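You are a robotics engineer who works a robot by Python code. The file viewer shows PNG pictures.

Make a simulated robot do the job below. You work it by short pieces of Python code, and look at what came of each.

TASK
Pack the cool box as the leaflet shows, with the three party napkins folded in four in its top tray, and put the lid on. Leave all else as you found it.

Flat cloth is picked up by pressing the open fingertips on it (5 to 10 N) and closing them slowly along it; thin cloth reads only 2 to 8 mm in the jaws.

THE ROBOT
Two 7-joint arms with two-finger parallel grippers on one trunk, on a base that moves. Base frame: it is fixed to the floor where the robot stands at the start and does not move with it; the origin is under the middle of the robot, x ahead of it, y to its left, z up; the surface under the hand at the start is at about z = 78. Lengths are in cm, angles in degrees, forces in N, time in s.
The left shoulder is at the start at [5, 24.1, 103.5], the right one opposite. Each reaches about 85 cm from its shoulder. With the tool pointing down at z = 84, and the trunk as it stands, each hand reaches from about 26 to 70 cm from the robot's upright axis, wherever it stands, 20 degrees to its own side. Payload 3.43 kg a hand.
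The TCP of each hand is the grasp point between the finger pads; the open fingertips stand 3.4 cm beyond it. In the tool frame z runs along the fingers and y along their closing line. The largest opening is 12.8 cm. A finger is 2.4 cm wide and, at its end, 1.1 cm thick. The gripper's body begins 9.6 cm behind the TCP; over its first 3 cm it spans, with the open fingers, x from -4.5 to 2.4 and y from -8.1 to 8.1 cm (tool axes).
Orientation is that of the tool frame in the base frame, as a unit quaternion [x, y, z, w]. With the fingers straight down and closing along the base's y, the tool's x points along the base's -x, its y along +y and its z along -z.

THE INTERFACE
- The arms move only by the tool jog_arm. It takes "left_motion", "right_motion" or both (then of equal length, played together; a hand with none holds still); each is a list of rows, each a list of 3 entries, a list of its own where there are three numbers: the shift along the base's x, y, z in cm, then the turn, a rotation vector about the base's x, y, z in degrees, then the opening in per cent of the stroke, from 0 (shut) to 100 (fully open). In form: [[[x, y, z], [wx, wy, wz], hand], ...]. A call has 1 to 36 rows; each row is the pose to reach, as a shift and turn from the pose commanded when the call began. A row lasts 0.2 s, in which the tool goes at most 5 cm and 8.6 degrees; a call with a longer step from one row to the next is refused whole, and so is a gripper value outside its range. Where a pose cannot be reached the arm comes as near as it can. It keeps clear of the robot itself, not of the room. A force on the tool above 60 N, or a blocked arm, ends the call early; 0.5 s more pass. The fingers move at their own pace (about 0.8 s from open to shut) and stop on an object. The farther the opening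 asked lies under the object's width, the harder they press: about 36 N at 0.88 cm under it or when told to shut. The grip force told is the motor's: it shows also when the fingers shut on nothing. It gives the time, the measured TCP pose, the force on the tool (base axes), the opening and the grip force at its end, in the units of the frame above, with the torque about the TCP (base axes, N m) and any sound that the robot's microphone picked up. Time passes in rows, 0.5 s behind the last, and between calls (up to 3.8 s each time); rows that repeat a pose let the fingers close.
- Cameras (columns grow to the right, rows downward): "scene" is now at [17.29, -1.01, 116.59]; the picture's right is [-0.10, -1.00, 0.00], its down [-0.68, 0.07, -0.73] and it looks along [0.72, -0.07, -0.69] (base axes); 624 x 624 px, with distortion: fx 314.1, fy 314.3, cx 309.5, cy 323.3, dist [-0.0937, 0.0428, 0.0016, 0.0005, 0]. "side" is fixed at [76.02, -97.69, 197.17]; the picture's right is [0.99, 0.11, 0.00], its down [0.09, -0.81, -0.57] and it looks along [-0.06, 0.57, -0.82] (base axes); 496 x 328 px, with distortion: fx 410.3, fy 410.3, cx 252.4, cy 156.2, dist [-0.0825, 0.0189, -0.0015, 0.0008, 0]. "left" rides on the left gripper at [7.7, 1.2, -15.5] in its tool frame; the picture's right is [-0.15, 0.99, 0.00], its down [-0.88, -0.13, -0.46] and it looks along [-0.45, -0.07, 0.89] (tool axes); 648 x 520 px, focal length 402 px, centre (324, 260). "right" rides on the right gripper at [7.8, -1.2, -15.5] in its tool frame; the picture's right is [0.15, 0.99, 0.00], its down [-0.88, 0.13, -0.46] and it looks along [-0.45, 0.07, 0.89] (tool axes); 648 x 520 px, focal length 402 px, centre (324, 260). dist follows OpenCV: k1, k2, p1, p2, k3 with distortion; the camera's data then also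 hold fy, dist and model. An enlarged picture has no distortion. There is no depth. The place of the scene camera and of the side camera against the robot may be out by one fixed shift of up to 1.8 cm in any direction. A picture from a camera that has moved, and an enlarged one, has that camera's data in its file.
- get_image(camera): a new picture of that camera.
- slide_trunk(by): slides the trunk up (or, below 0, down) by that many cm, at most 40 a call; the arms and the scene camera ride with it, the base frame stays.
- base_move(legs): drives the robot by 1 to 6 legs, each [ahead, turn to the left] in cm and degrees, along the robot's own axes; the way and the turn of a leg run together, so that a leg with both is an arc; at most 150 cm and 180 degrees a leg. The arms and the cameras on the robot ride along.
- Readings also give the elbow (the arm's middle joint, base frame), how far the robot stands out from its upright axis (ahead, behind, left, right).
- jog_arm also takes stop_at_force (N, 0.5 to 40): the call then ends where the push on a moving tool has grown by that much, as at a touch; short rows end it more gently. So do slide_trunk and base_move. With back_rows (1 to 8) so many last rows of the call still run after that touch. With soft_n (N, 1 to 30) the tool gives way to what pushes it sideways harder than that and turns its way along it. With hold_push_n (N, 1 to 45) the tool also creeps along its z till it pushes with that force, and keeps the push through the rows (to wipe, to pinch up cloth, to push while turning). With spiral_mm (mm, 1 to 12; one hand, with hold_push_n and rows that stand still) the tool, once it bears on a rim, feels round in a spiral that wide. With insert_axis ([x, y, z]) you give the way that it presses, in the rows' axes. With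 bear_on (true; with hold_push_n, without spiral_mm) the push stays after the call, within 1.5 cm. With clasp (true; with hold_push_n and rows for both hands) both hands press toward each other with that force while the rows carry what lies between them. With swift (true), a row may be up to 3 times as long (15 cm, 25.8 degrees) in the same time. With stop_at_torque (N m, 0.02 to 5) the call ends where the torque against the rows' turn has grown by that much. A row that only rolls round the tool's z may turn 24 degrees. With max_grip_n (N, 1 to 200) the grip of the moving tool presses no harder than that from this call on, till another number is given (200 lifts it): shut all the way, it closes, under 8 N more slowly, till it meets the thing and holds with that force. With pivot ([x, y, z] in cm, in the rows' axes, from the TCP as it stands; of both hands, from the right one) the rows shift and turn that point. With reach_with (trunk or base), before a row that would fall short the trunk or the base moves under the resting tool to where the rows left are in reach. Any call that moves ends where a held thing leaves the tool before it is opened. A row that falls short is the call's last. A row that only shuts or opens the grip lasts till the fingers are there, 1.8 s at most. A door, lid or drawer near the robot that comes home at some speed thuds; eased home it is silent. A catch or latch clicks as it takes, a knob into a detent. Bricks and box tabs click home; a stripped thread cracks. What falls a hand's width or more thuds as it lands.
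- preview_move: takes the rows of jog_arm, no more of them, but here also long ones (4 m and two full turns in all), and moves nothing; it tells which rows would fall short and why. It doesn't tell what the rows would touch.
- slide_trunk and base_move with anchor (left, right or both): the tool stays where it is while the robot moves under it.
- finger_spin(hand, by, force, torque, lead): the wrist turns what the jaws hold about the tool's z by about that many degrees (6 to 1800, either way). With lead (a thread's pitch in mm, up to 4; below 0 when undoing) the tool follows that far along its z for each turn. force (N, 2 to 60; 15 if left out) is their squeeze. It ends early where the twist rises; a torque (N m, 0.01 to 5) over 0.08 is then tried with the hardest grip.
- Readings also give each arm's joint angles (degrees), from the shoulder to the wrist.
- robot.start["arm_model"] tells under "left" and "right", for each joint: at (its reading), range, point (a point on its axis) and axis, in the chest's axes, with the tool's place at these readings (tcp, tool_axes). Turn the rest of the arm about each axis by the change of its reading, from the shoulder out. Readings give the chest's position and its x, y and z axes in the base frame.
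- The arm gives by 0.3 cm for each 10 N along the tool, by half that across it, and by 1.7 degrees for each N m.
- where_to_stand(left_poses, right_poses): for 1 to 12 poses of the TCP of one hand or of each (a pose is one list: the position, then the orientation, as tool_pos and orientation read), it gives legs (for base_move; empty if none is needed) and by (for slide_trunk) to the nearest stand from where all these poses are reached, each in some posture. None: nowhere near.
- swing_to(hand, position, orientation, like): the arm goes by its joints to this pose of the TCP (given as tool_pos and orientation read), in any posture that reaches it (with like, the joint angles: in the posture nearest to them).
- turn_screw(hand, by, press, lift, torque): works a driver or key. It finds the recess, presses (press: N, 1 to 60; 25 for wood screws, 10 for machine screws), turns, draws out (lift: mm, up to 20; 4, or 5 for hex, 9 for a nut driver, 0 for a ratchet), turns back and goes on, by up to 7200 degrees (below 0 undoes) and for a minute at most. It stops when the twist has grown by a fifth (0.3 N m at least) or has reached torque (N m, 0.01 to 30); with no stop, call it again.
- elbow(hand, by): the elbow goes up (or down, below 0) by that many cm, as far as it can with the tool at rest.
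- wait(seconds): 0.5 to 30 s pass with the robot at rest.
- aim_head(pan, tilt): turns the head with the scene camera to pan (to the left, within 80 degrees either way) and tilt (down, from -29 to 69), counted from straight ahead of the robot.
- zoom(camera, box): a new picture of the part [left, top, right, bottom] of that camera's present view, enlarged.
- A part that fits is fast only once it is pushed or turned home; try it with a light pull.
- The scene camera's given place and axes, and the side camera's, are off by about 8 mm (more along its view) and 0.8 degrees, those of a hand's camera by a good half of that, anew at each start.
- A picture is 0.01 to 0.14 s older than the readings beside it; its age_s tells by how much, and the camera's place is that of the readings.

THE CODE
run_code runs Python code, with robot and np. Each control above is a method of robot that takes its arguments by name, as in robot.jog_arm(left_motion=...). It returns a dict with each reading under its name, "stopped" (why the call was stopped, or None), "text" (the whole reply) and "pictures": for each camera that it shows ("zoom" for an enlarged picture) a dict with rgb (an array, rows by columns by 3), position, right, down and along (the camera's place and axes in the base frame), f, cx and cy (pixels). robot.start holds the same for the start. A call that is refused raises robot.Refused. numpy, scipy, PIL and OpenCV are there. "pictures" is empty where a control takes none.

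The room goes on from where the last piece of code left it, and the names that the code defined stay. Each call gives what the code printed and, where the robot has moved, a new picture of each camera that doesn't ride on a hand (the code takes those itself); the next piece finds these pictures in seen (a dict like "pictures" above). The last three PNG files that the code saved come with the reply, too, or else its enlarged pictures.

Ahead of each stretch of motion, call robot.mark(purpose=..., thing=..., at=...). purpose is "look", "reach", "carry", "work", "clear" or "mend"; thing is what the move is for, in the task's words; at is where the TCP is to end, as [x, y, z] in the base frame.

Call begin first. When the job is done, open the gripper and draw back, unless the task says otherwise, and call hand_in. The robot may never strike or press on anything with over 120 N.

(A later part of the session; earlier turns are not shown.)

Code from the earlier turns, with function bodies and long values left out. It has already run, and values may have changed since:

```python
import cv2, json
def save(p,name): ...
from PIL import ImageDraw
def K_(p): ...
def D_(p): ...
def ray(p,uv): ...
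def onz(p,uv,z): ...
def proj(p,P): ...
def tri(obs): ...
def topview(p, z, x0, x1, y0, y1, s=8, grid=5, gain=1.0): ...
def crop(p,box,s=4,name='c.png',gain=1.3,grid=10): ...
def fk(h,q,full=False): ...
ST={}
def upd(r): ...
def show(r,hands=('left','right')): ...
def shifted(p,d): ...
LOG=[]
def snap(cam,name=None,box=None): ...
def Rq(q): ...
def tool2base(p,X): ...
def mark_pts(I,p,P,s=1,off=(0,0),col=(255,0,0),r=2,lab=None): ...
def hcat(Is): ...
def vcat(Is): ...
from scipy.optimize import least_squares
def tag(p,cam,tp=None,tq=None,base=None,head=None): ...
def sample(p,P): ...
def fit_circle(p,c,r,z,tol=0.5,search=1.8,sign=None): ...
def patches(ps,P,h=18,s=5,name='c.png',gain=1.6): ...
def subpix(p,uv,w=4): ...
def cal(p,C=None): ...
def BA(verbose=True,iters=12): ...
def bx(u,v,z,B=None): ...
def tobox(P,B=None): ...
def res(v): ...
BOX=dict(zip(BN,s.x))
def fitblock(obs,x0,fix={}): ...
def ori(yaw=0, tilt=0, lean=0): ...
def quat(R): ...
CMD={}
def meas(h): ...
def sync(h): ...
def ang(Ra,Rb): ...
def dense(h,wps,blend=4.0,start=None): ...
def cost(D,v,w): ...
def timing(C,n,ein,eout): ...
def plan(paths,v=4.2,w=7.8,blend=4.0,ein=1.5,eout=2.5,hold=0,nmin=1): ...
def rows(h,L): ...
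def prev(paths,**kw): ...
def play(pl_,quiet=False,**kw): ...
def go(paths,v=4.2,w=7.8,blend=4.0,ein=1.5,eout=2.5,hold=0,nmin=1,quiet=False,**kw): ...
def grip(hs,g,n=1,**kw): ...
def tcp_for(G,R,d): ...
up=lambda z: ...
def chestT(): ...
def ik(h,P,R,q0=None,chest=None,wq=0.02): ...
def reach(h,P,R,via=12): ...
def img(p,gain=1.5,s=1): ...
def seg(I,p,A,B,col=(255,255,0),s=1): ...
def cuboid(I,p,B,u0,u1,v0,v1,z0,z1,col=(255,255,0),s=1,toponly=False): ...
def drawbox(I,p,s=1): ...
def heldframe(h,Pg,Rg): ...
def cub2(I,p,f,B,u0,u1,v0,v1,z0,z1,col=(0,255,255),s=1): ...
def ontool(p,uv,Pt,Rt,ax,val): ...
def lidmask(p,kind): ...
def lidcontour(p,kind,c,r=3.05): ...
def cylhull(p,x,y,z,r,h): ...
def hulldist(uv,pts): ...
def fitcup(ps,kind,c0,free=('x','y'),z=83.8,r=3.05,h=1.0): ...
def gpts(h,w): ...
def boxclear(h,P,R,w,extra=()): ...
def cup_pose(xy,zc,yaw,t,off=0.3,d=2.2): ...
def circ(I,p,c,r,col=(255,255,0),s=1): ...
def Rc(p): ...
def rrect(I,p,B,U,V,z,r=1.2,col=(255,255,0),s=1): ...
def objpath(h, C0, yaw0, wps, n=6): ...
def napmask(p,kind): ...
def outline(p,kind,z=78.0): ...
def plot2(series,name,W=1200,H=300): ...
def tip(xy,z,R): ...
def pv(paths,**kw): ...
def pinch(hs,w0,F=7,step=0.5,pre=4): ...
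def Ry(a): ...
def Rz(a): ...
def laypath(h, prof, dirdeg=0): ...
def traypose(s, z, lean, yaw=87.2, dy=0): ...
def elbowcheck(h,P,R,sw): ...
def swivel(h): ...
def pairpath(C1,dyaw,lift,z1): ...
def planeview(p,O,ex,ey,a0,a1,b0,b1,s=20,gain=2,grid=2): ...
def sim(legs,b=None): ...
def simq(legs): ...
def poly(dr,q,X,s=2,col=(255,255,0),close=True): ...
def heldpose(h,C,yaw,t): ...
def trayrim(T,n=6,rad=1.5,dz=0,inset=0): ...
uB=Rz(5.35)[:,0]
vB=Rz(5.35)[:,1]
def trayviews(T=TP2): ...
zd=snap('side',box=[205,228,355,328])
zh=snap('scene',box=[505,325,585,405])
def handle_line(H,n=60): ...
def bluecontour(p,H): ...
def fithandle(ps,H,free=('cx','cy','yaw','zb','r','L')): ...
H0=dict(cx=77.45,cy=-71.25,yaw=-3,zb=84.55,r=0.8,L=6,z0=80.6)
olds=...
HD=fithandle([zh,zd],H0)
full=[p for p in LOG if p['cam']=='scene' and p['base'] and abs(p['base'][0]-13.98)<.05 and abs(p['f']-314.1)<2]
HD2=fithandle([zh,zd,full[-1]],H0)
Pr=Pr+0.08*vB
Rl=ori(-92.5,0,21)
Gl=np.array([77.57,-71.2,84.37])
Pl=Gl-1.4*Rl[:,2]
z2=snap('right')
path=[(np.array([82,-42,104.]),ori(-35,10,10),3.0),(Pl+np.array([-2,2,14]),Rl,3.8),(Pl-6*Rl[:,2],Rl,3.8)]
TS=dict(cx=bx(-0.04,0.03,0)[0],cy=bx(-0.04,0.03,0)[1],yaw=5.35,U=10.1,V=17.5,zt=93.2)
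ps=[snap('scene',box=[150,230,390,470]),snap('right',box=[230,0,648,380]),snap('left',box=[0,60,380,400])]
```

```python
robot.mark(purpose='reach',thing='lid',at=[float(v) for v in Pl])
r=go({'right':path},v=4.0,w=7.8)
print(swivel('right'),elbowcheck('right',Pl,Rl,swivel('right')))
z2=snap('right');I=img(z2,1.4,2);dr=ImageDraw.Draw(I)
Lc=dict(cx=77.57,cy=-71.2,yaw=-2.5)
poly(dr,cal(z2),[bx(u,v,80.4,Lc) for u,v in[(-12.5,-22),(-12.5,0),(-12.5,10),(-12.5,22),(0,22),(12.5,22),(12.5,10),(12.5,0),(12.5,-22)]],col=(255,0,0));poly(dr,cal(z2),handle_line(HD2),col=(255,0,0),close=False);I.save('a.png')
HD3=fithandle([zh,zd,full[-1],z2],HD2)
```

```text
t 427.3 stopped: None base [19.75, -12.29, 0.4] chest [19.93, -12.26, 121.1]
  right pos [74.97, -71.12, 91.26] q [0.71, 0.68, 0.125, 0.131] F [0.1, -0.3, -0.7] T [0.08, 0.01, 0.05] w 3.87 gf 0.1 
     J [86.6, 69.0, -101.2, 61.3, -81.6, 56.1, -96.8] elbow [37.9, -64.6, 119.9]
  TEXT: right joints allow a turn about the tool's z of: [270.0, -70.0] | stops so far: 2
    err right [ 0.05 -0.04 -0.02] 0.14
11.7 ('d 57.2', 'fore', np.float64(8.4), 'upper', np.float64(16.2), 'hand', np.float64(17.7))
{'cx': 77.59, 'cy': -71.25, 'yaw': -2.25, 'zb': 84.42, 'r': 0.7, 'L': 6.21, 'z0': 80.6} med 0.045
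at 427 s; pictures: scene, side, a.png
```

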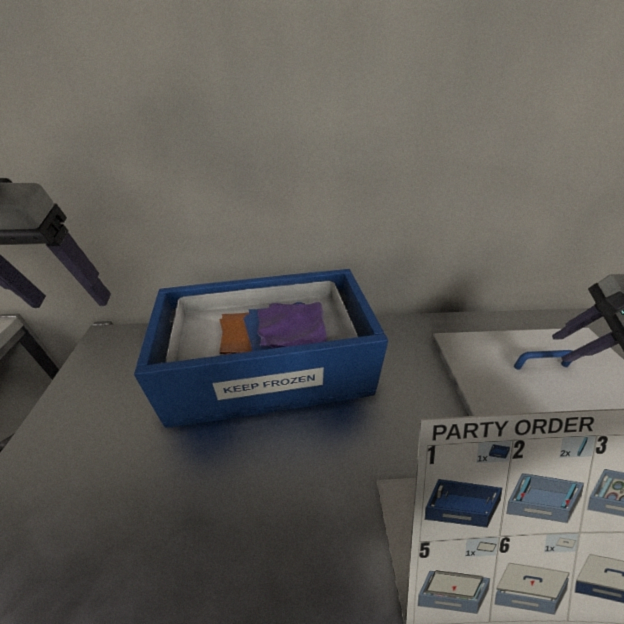

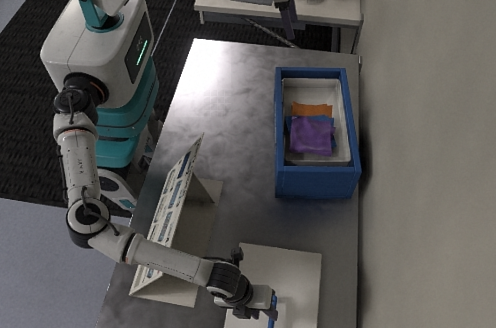

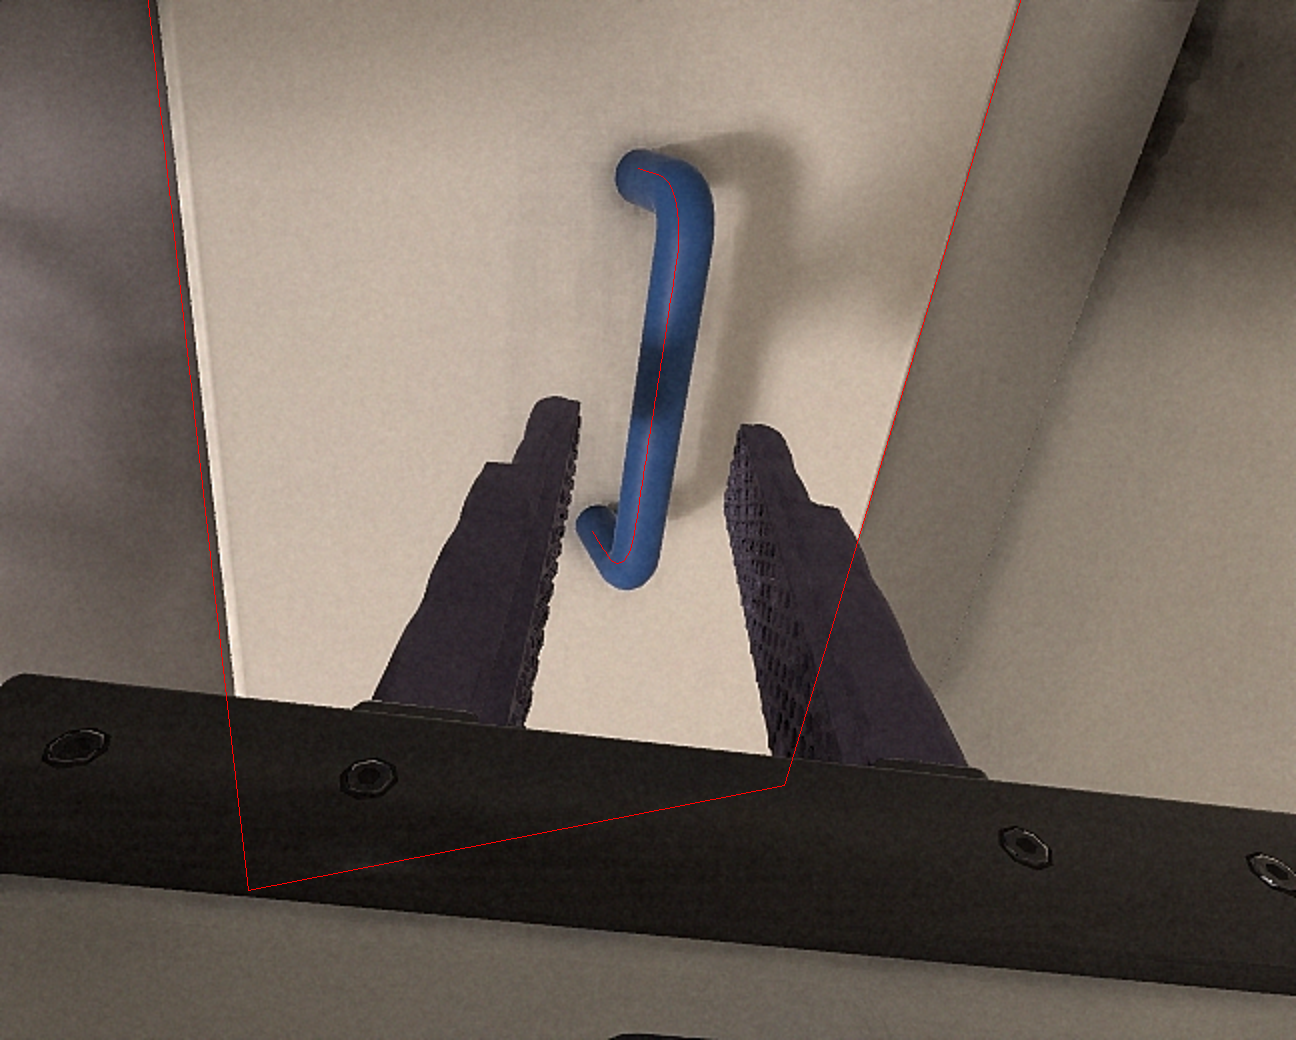

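```python
Gl=np.array([77.66,-71.27,84.43]);Pl=Gl-1.4*Rl[:,2]
robot.mark(purpose='reach',thing='lid',at=[float(v) for v in Pl])
r=go({'right':[(Pl,Rl,3.6)]},v=1.6,stop_at_force=8)
if not r['stopped']:
    r=grip('right',0,2,max_grip_n=200)
Pg,Rg=meas('right');F0=np.array(ST['right_force']);T0=np.array(ST['right_torque'])
z2=snap('right');I=img(z2,1.4,2);dr=ImageDraw.Draw(I)
Lc=dict(cx=77.66,cy=-71.27,yaw=-2.5)
poly(dr,cal(z2),[bx(u,v,80.4,Lc) for u,v in[(-12.5,-22),(-12.5,0),(-12.5,10),(-12.5,22),(0,22),(12.5,22),(12.5,10),(12.5,0),(12.5,-22)]],col=(255,0,0));poly(dr,cal(z2),handle_line(dict(HD3,**Lc)),col=(255,0,0),close=False);I.save('a.png')
```

```text
t 430.3 stopped: None base [19.75, -12.29, 0.4] chest [19.92, -12.26, 121.1]
  right pos [77.16, -71.27, 85.72] q [0.71, 0.681, 0.125, 0.13] F [1.4, -0.2, -1.7] T [0.08, 0.22, 0.01] w 3.57 gf 0.1 
     J [77.8, 60.5, -99.6, 48.0, -75.7, 50.7, -103.5] elbow [41.5, -62.4, 117.2]
  TEXT: right joints allow a turn about the tool's z of: [280.0, -70.0] | stops so far: 2
    err right [ 0.   -0.02 -0.02] 0.25
t 431.2 stopped: None base [19.75, -12.29, 0.4] chest [19.94, -12.26, 121.1]
  right pos [77.19, -71.25, 85.73] q [0.71, 0.681, 0.126, 0.131] F [1.3, 0.7, -0.9] T [-0.03, 0.07, -0.02] w 1.53 gf 35.7 
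     J [77.9, 60.5, -99.6, 48.1, -75.7, 50.6, -103.5] elbow [41.5, -62.4, 117.2]
  TEXT: right joints allow a turn about the tool's z of: [280.0, -70.0] | stops so far: 2
    err right [ 0.03 -0.   -0.01] 0.14
at 431 s; pictures: scene, side, a.png
```

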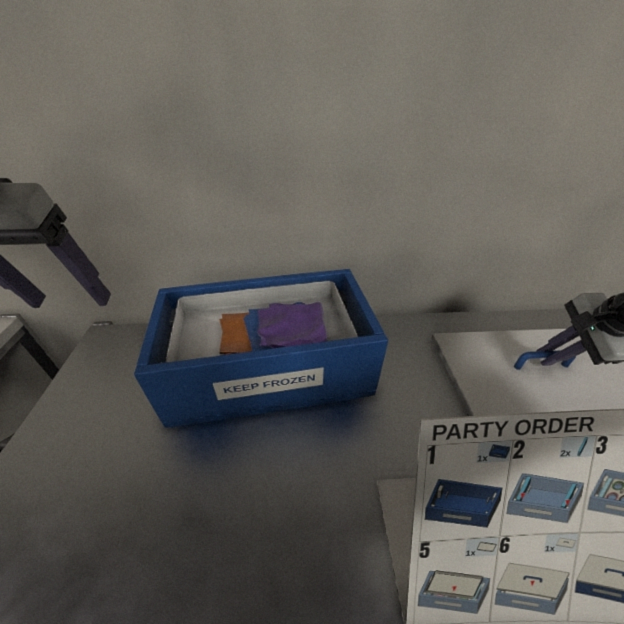

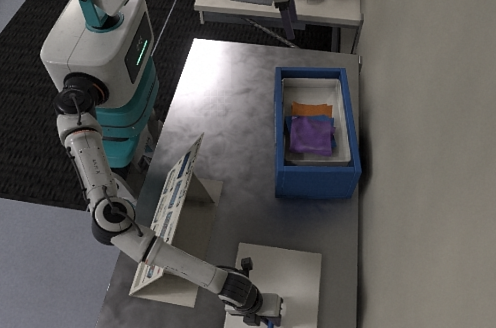

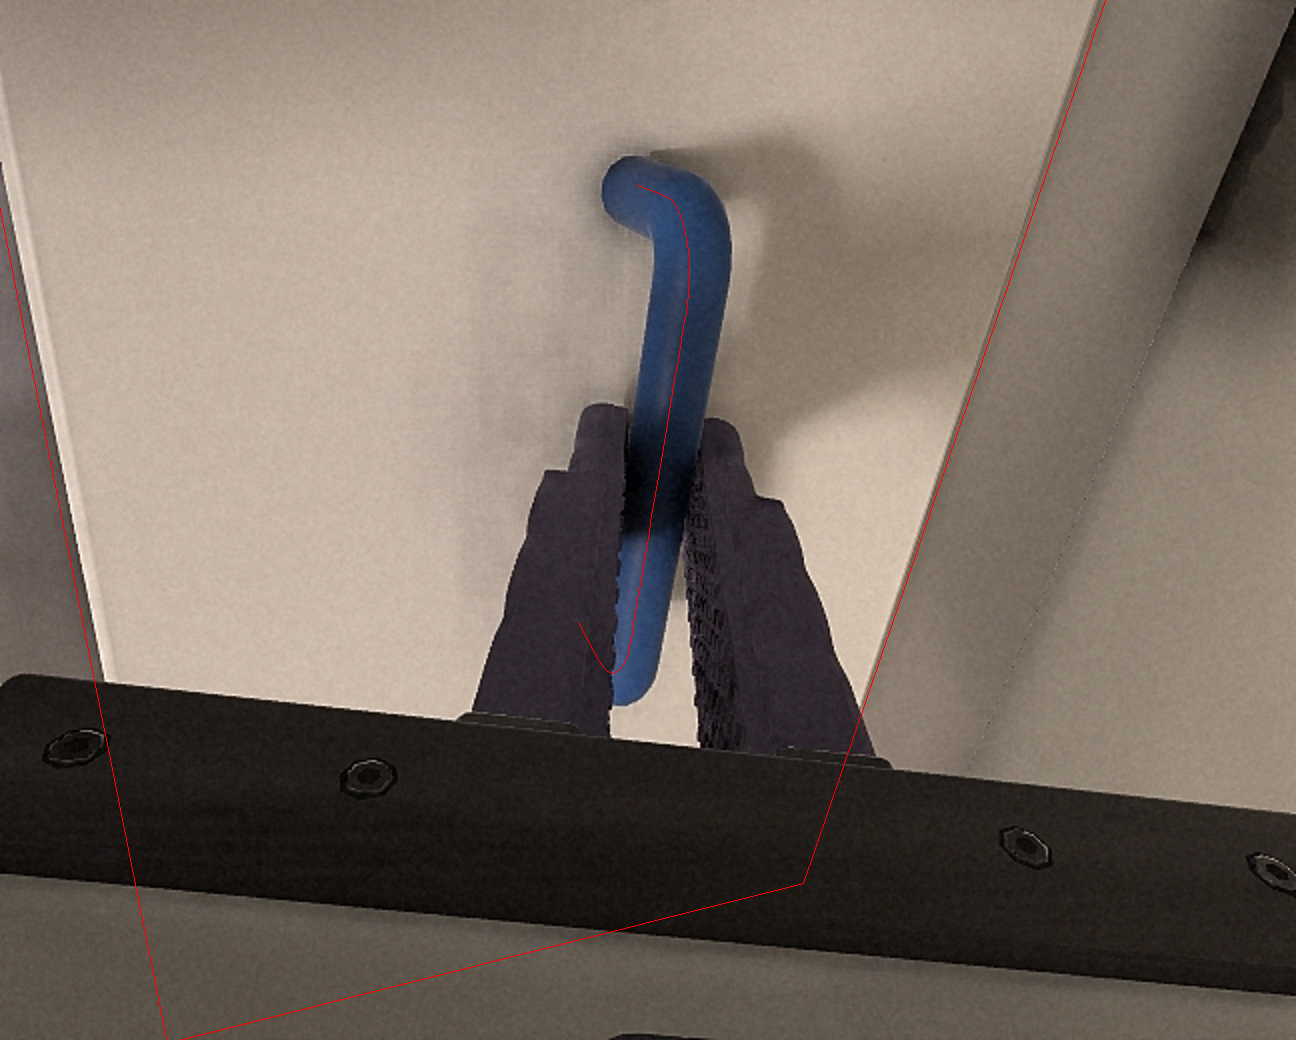

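```python
zw=snap('side',box=[320,130,400,260])
q=cal(zw);g=zw['rgb'].astype(float).mean(2);print(g.shape)
for v in(40,120,200,280,320):
    prof_=cv2.GaussianBlur(g,(0,0),1)[v];u0=int(proj(q,np.array([[101.5,onz(q,(250,v),77.9)[1],77.9]]))[0][0])
    seg_=prof_[u0-25:u0+25];k=np.argmin(np.diff(seg_))+u0-25;print(onz(q,(k+.5,v),77.9).round(2))
img(zw,1.8,2).save('c.png')
robot.mark(purpose='carry',thing='lid',at=[85.4,-8.3,101.3])
r=go({'right':[(Pl+up(9),)]},v=2.0,eout=1.5)
print('dF',np.array(ST['right_force'])-F0,'dT',np.array(ST['right_torque'])-T0)
def lidrim(z=80.4,U=12.5,V=22):
    return np.array([bx(u,v,z,Lc) for u,v in[(-U,-V),(-U,0),(-U,V),(0,V),(U,V),(U,0),(U,-V),(0,-V)]])
f=heldframe('right',Pg,Rg)
zs=snap('scene',box=[400,230,624,454]);zd=snap('side',box=[205,215,355,328])
for p,n in((zs,'a'),(zd,'b')):
    I=img(p,1.4,2);dr=ImageDraw.Draw(I);poly(dr,cal(p),[f(x) for x in lidrim()],col=(255,0,0));I.save(n+'.png')
```

```text
(324, 496)
[100.1   -7.41  77.9 ]
[103.36 -20.64  77.9 ]
[102.55 -32.98  77.9 ]
[102.18 -44.11  77.9 ]
[101.88 -49.31  77.9 ]
t 432.8 stopped: None base [19.75, -12.29, 0.4] chest [19.97, -12.29, 121.47]
  right pos [77.17, -71.27, 94.76] q [0.71, 0.681, 0.124, 0.131] F [0.6, 1.6, -6.1] T [-0.39, 0.05, -0.23] w 1.53 gf 36.4 
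     J [89.9, 65.0, -100.3, 55.1, -80.9, 60.9, -98.9] elbow [39.9, -63.6, 121.1]
  TEXT: right joints allow a turn about the tool's z of: [270.0, -70.0] | stops so far: 2
    err right [ 0.01 -0.02  0.02] 0.27
dF [-0.7  0.9 -5.2] dT [-0.36 -0.02 -0.21]
at 433 s; pictures: scene, side, c.png, a.png, b.png
```

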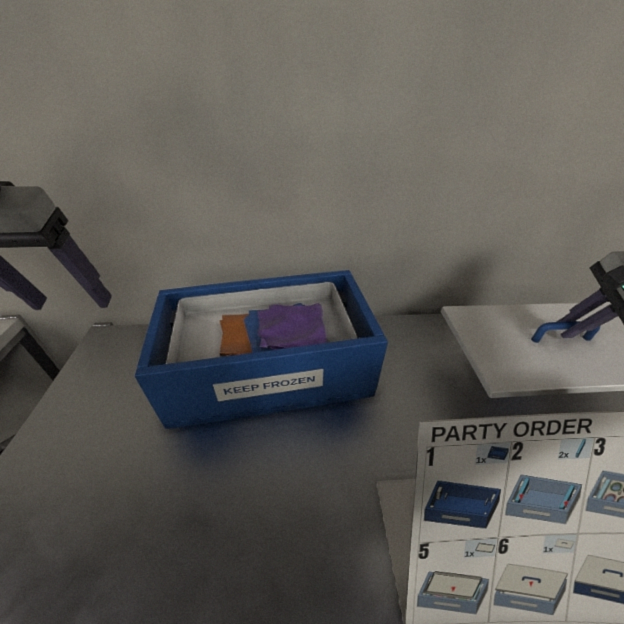

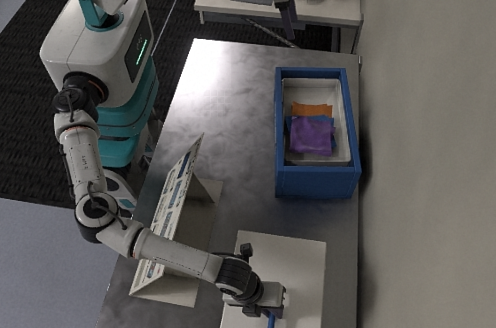

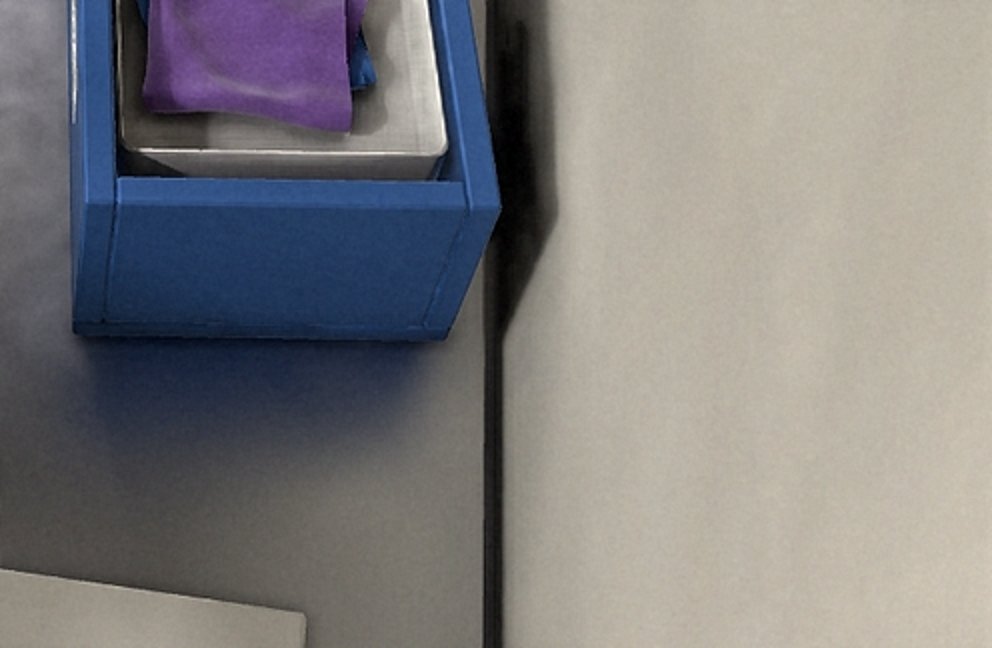

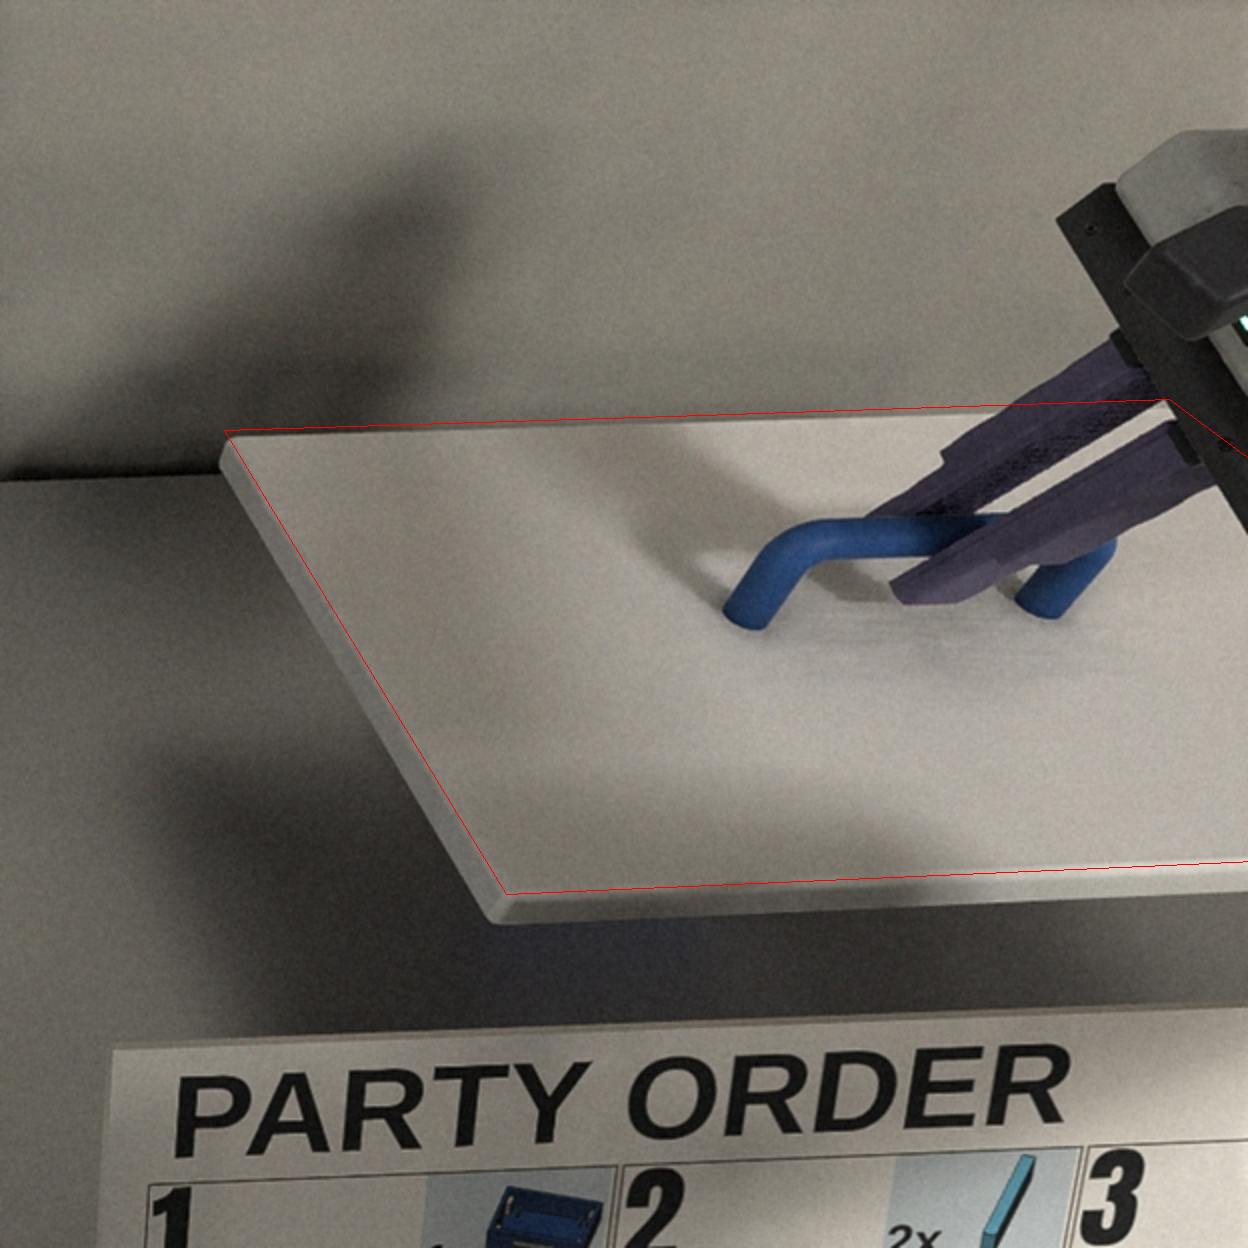

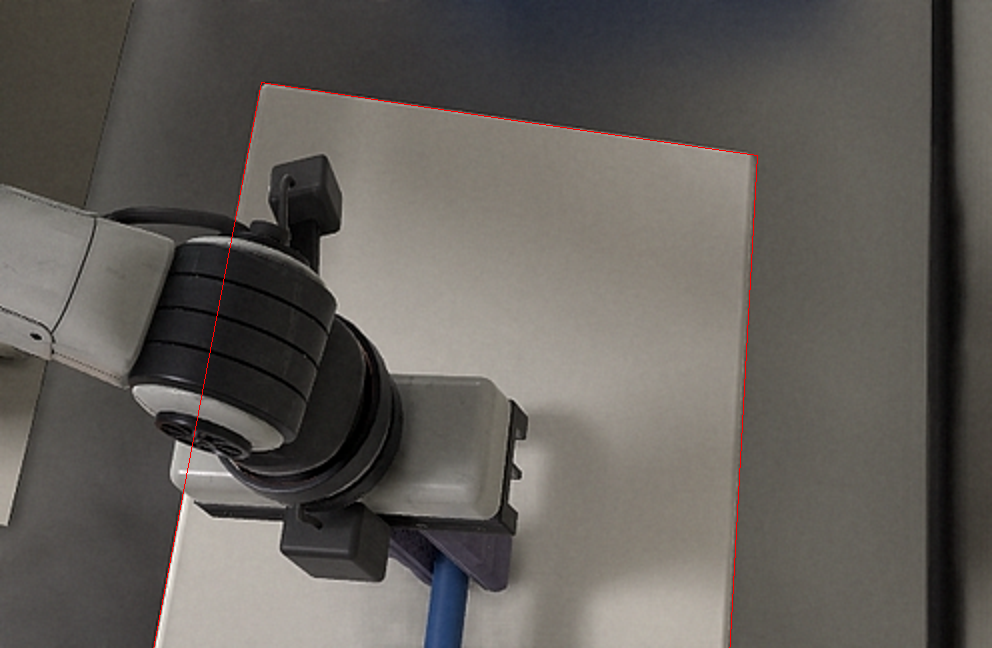

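```python
C0=np.array([77.66,-71.27,86.9])
wps=[((78.2,-64,98.6),-1.5),((82.5,-28,99),3.5),((85.86,-8.26,98.3),5.35),((85.86,-8.26,95.9),5.35)]
path=objpath('right',C0,-2.5,wps,n=1)
print(pv({'right':path}))
robot.mark(purpose='carry',thing='lid',at=[float(v) for v in path[-1][0]-up(2.5)])
r=go({'right':path},v=3.2,w=4,blend=4,ein=2.5,eout=3.5)
def lidviews():
    f=heldframe('right',Pg,Rg);X=np.array([f(x) for x in lidrim()]);Y=np.array([tobox(x) for x in X])
    print('corners',Y[[0,2,4,6]].round(2).tolist())
    ps=[snap('scene',box=[120,200,410,490]),snap('side',box=[255,45,385,205]),snap('left',box=[0,0,400,380])]
    for p,n in zip(ps,'abc'):
        I=img(p,1.5,2);dr=ImageDraw.Draw(I);poly(dr,cal(p),X,col=(255,0,0))
        poly(dr,cal(p),[bx(u,v,94.43) for u,v in[(-12.5,-22),(-12.5,22),(12.5,22),(12.5,-22)]]);I.save(n+'.png')
    return ps,X
lv,X=lidviews()
```

```text
(13, 'every row is in reach')
t 438.3 stopped: None base [19.75, -12.29, 0.4] chest [19.98, -12.25, 121.11]
  right pos [85.42, -8.34, 103.72] q [0.662, 0.727, 0.134, 0.123] F [1.4, -0.7, -4.6] T [0.07, 0.16, 0.08] w 1.53 gf 35.8 
     J [98.2, -8.7, -98.4, 38.7, -91.8, 74.9, -46.7] elbow [55.0, -29.7, 125.1]
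  TEXT: right joints allow a turn about the tool's z of: [220.0, -120.0] | stops so far: 2
    err right [ 0.06 -0.03 -0.02] 0.09
corners [[-12.52, -22.02, 98.43], [-12.42, 21.98, 98.34], [12.58, 21.92, 98.35], [12.48, -22.08, 98.44]]
at 438 s; pictures: scene, side, a.png, b.png, c.png
```

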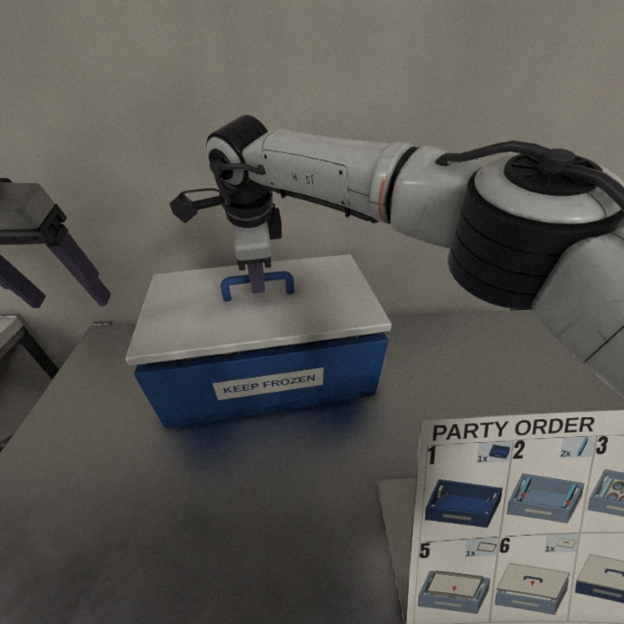

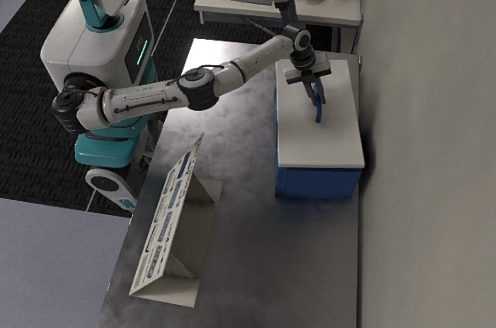

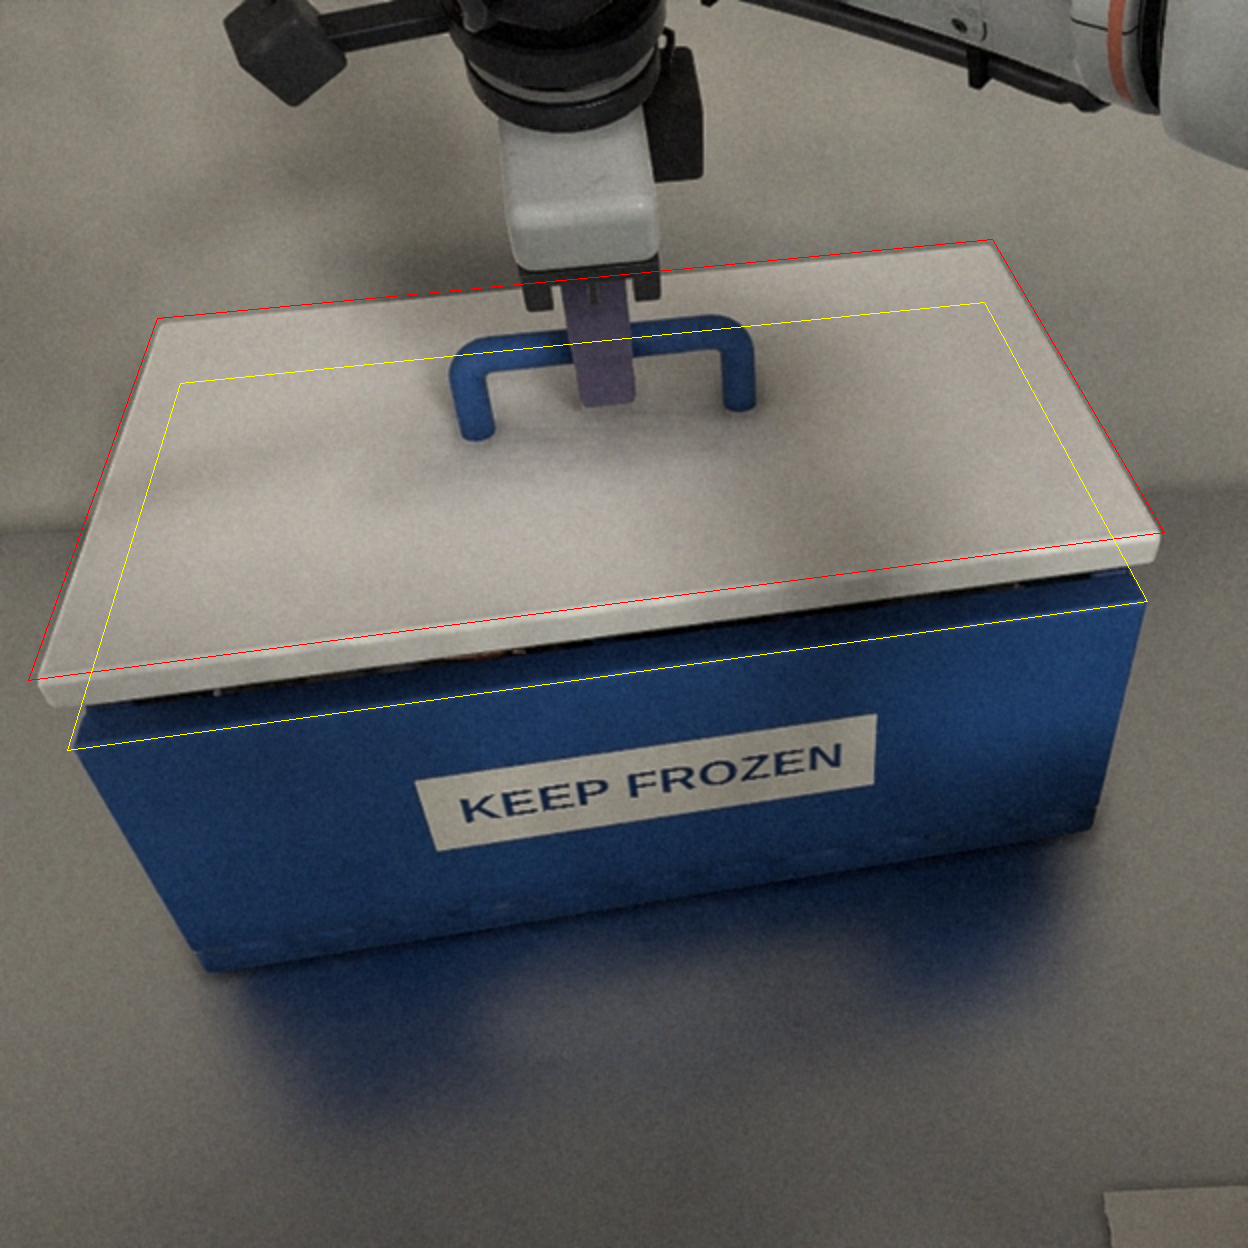

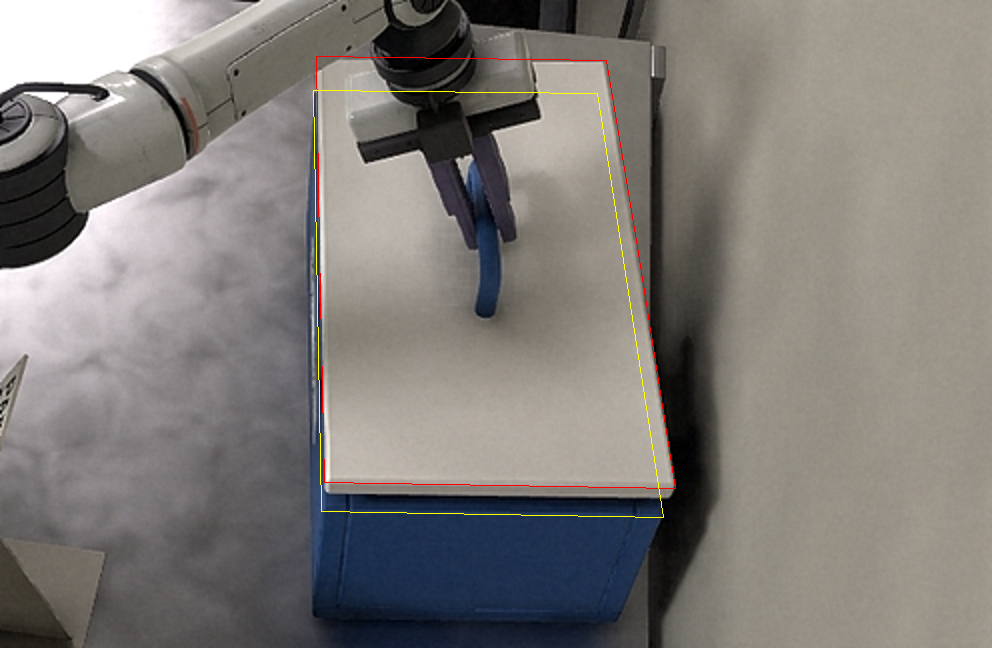

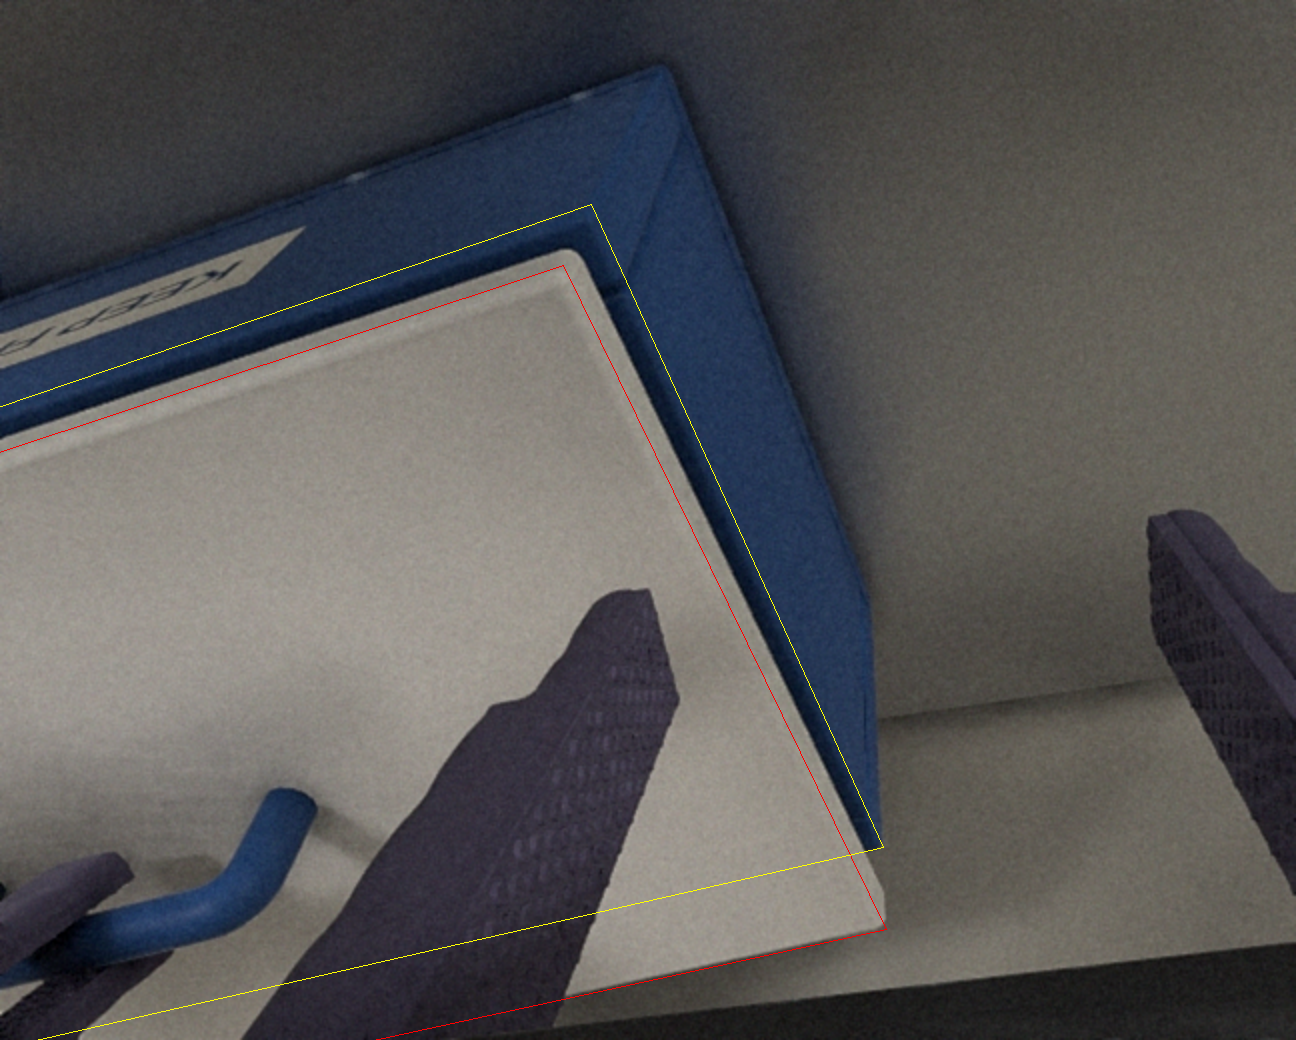

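```python
zs=snap('scene',box=[205,250,315,330]);img(zs,1.5,2).save('a.png')
zd=snap('side',box=[265,130,375,205]);I=img(zd,1.5,2);dr=ImageDraw.Draw(I)
poly(dr,cal(zd),X,col=(255,0,0));poly(dr,cal(zd),[x-up(1.6) for x in X],col=(0,255,0))
for z in(94.43,77.9):poly(dr,cal(zd),[bx(u,v,z) for u,v in[(-12.5,-22),(-12.5,22),(12.5,22),(12.5,-22)]])
I.save('b.png')
f=heldframe('right',Pg,Rg);Hl=np.array([f(x) for x in handle_line(dict(HD3,**Lc))])
I=img(zs,1.5,2);dr=ImageDraw.Draw(I);poly(dr,cal(zs),Hl,col=(255,0,0),close=False);I.save('a.png')
zl=snap('left',box=[130,60,330,260]);I=img(zl,1.6,2);dr=ImageDraw.Draw(I)
poly(dr,cal(zl),X,col=(255,0,0));poly(dr,cal(zl),[x-up(1.6) for x in X],col=(0,255,0))
for z in(94.43,77.9):poly(dr,cal(zl),[bx(u,v,z) for u,v in[(-12.5,-22),(-12.5,22),(12.5,22),(12.5,-22)]])
I.save('c.png')
```

```text
at 438 s; pictures: b.png, a.png, c.png
```

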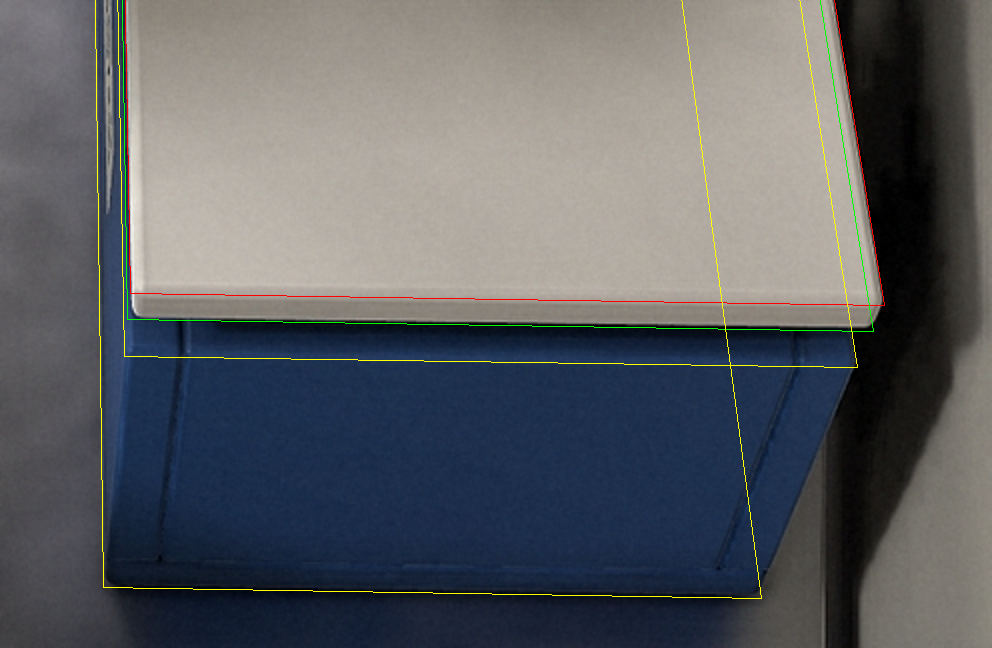

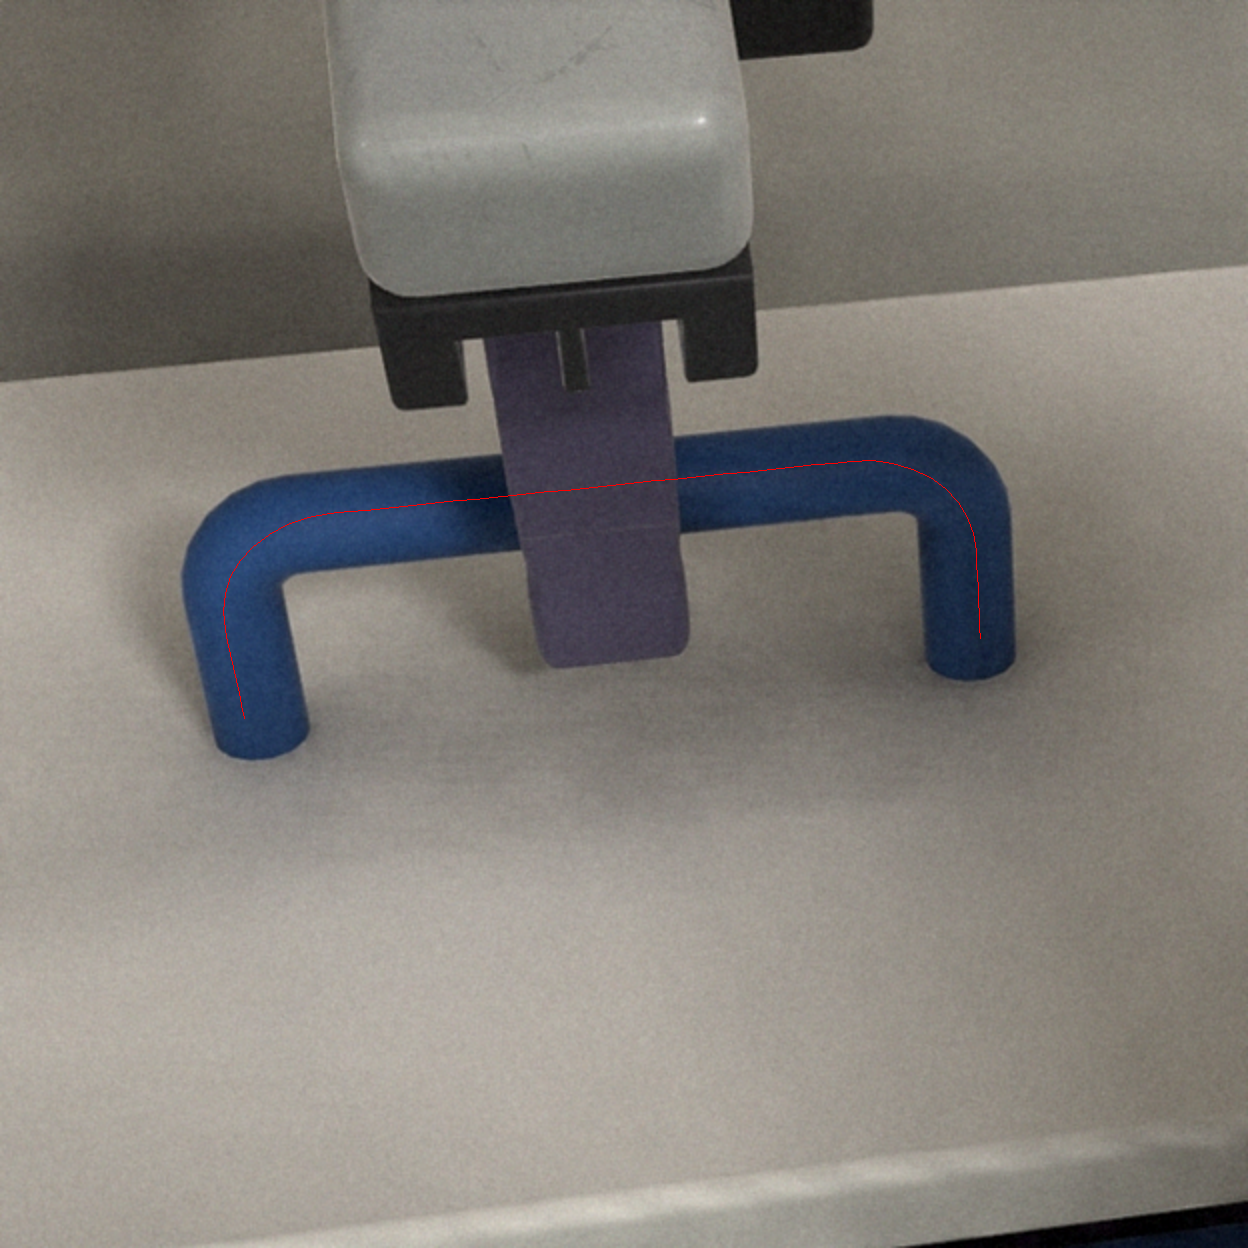

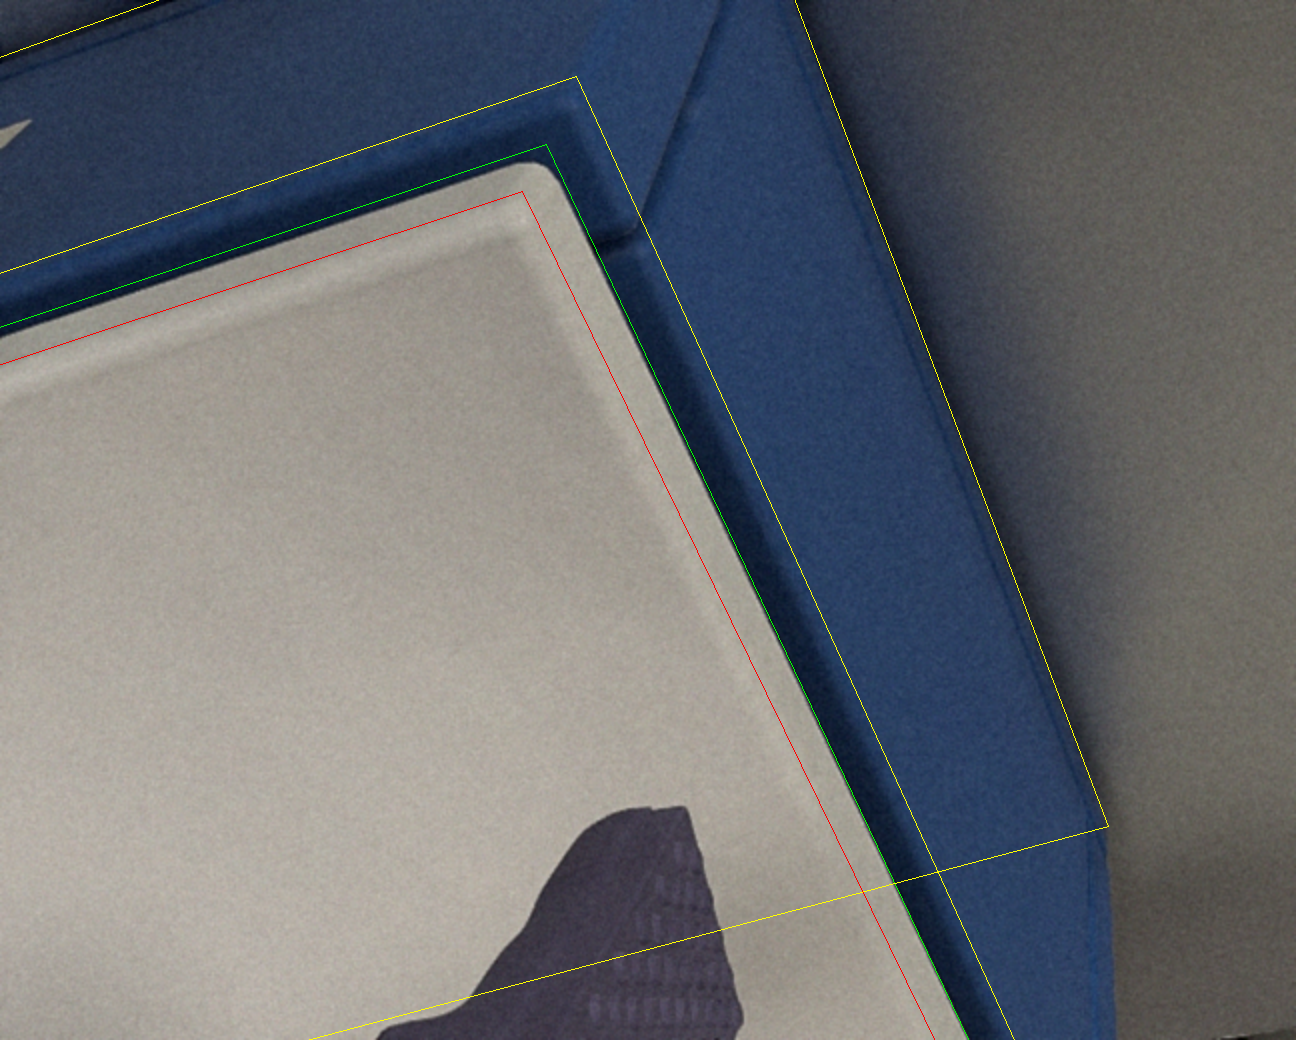

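```python
Ph=CMD['right'][0]-0.03*uB+0.05*vB;zH=meas('right')[0][2]
Fh=np.array(ST['right_force'])
r=go({'right':[(Ph-up(2.6),)]},v=0.3,stop_at_force=12)
print('sunk',zH-meas('right')[0][2],'dF',np.array(ST['right_force'])-Fh);print(r['text'][-400:])
lv,X=lidviews()
```

```text
t 441.3 stopped: stopped in row 11 (right hand): the force on the tool changed by as much as was asked; the commanded pose now lies on the row's line, as far along as the tool got base [19.75, -12.29, 0.4] chest [19.95, -12.26, 121.1]
  right pos [85.42, -8.26, 101.72] q [0.661, 0.728, 0.135, 0.124] F [0.0, 1.7, -2.4] T [-0.43, -0.18, -0.01] w 1.53 gf 36.3 
     J [96.4, -8.5, -99.3, 39.5, -92.8, 73.0, -45.7] elbow [55.2, -29.8, 124.2]
  TEXT: right joints allow a turn about the tool's z of: [220.0, -120.0] | stops so far: 2 | stopped in row 11 (right hand): the force on the tool changed by as much as was asked; the commanded pose now lies on the row's line, as far along as the tool got
    err right [0. 0. 0.] 0.0
sunk 2.0 dF [-1.4  2.4  2.2]
ot x, y, heading: [19.75, -12.29, 0.4]
stands out: [69.0, 28.0, 54.0, 30.0]
chest position: [19.95, -12.26, 121.1]
chest axes: [[1.0, 0.0017, -0.0002], [-0.0017, 1.0, 0.0], [0.0002, 0.0, 1.0]]
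head pan, tilt: [-6.1, 42.1]
stops so far: 2
stopped in row 11 (right hand): the force on the tool changed by as much as was asked; the commanded pose now lies on the row's line, as far along as the tool got
corners [[-12.44, -21.98, 96.41], [-12.46, 22.02, 96.29], [12.54, 22.03, 96.38], [12.56, -21.97, 96.49]]
at 441 s; pictures: scene, side, a.png, b.png, c.png
```

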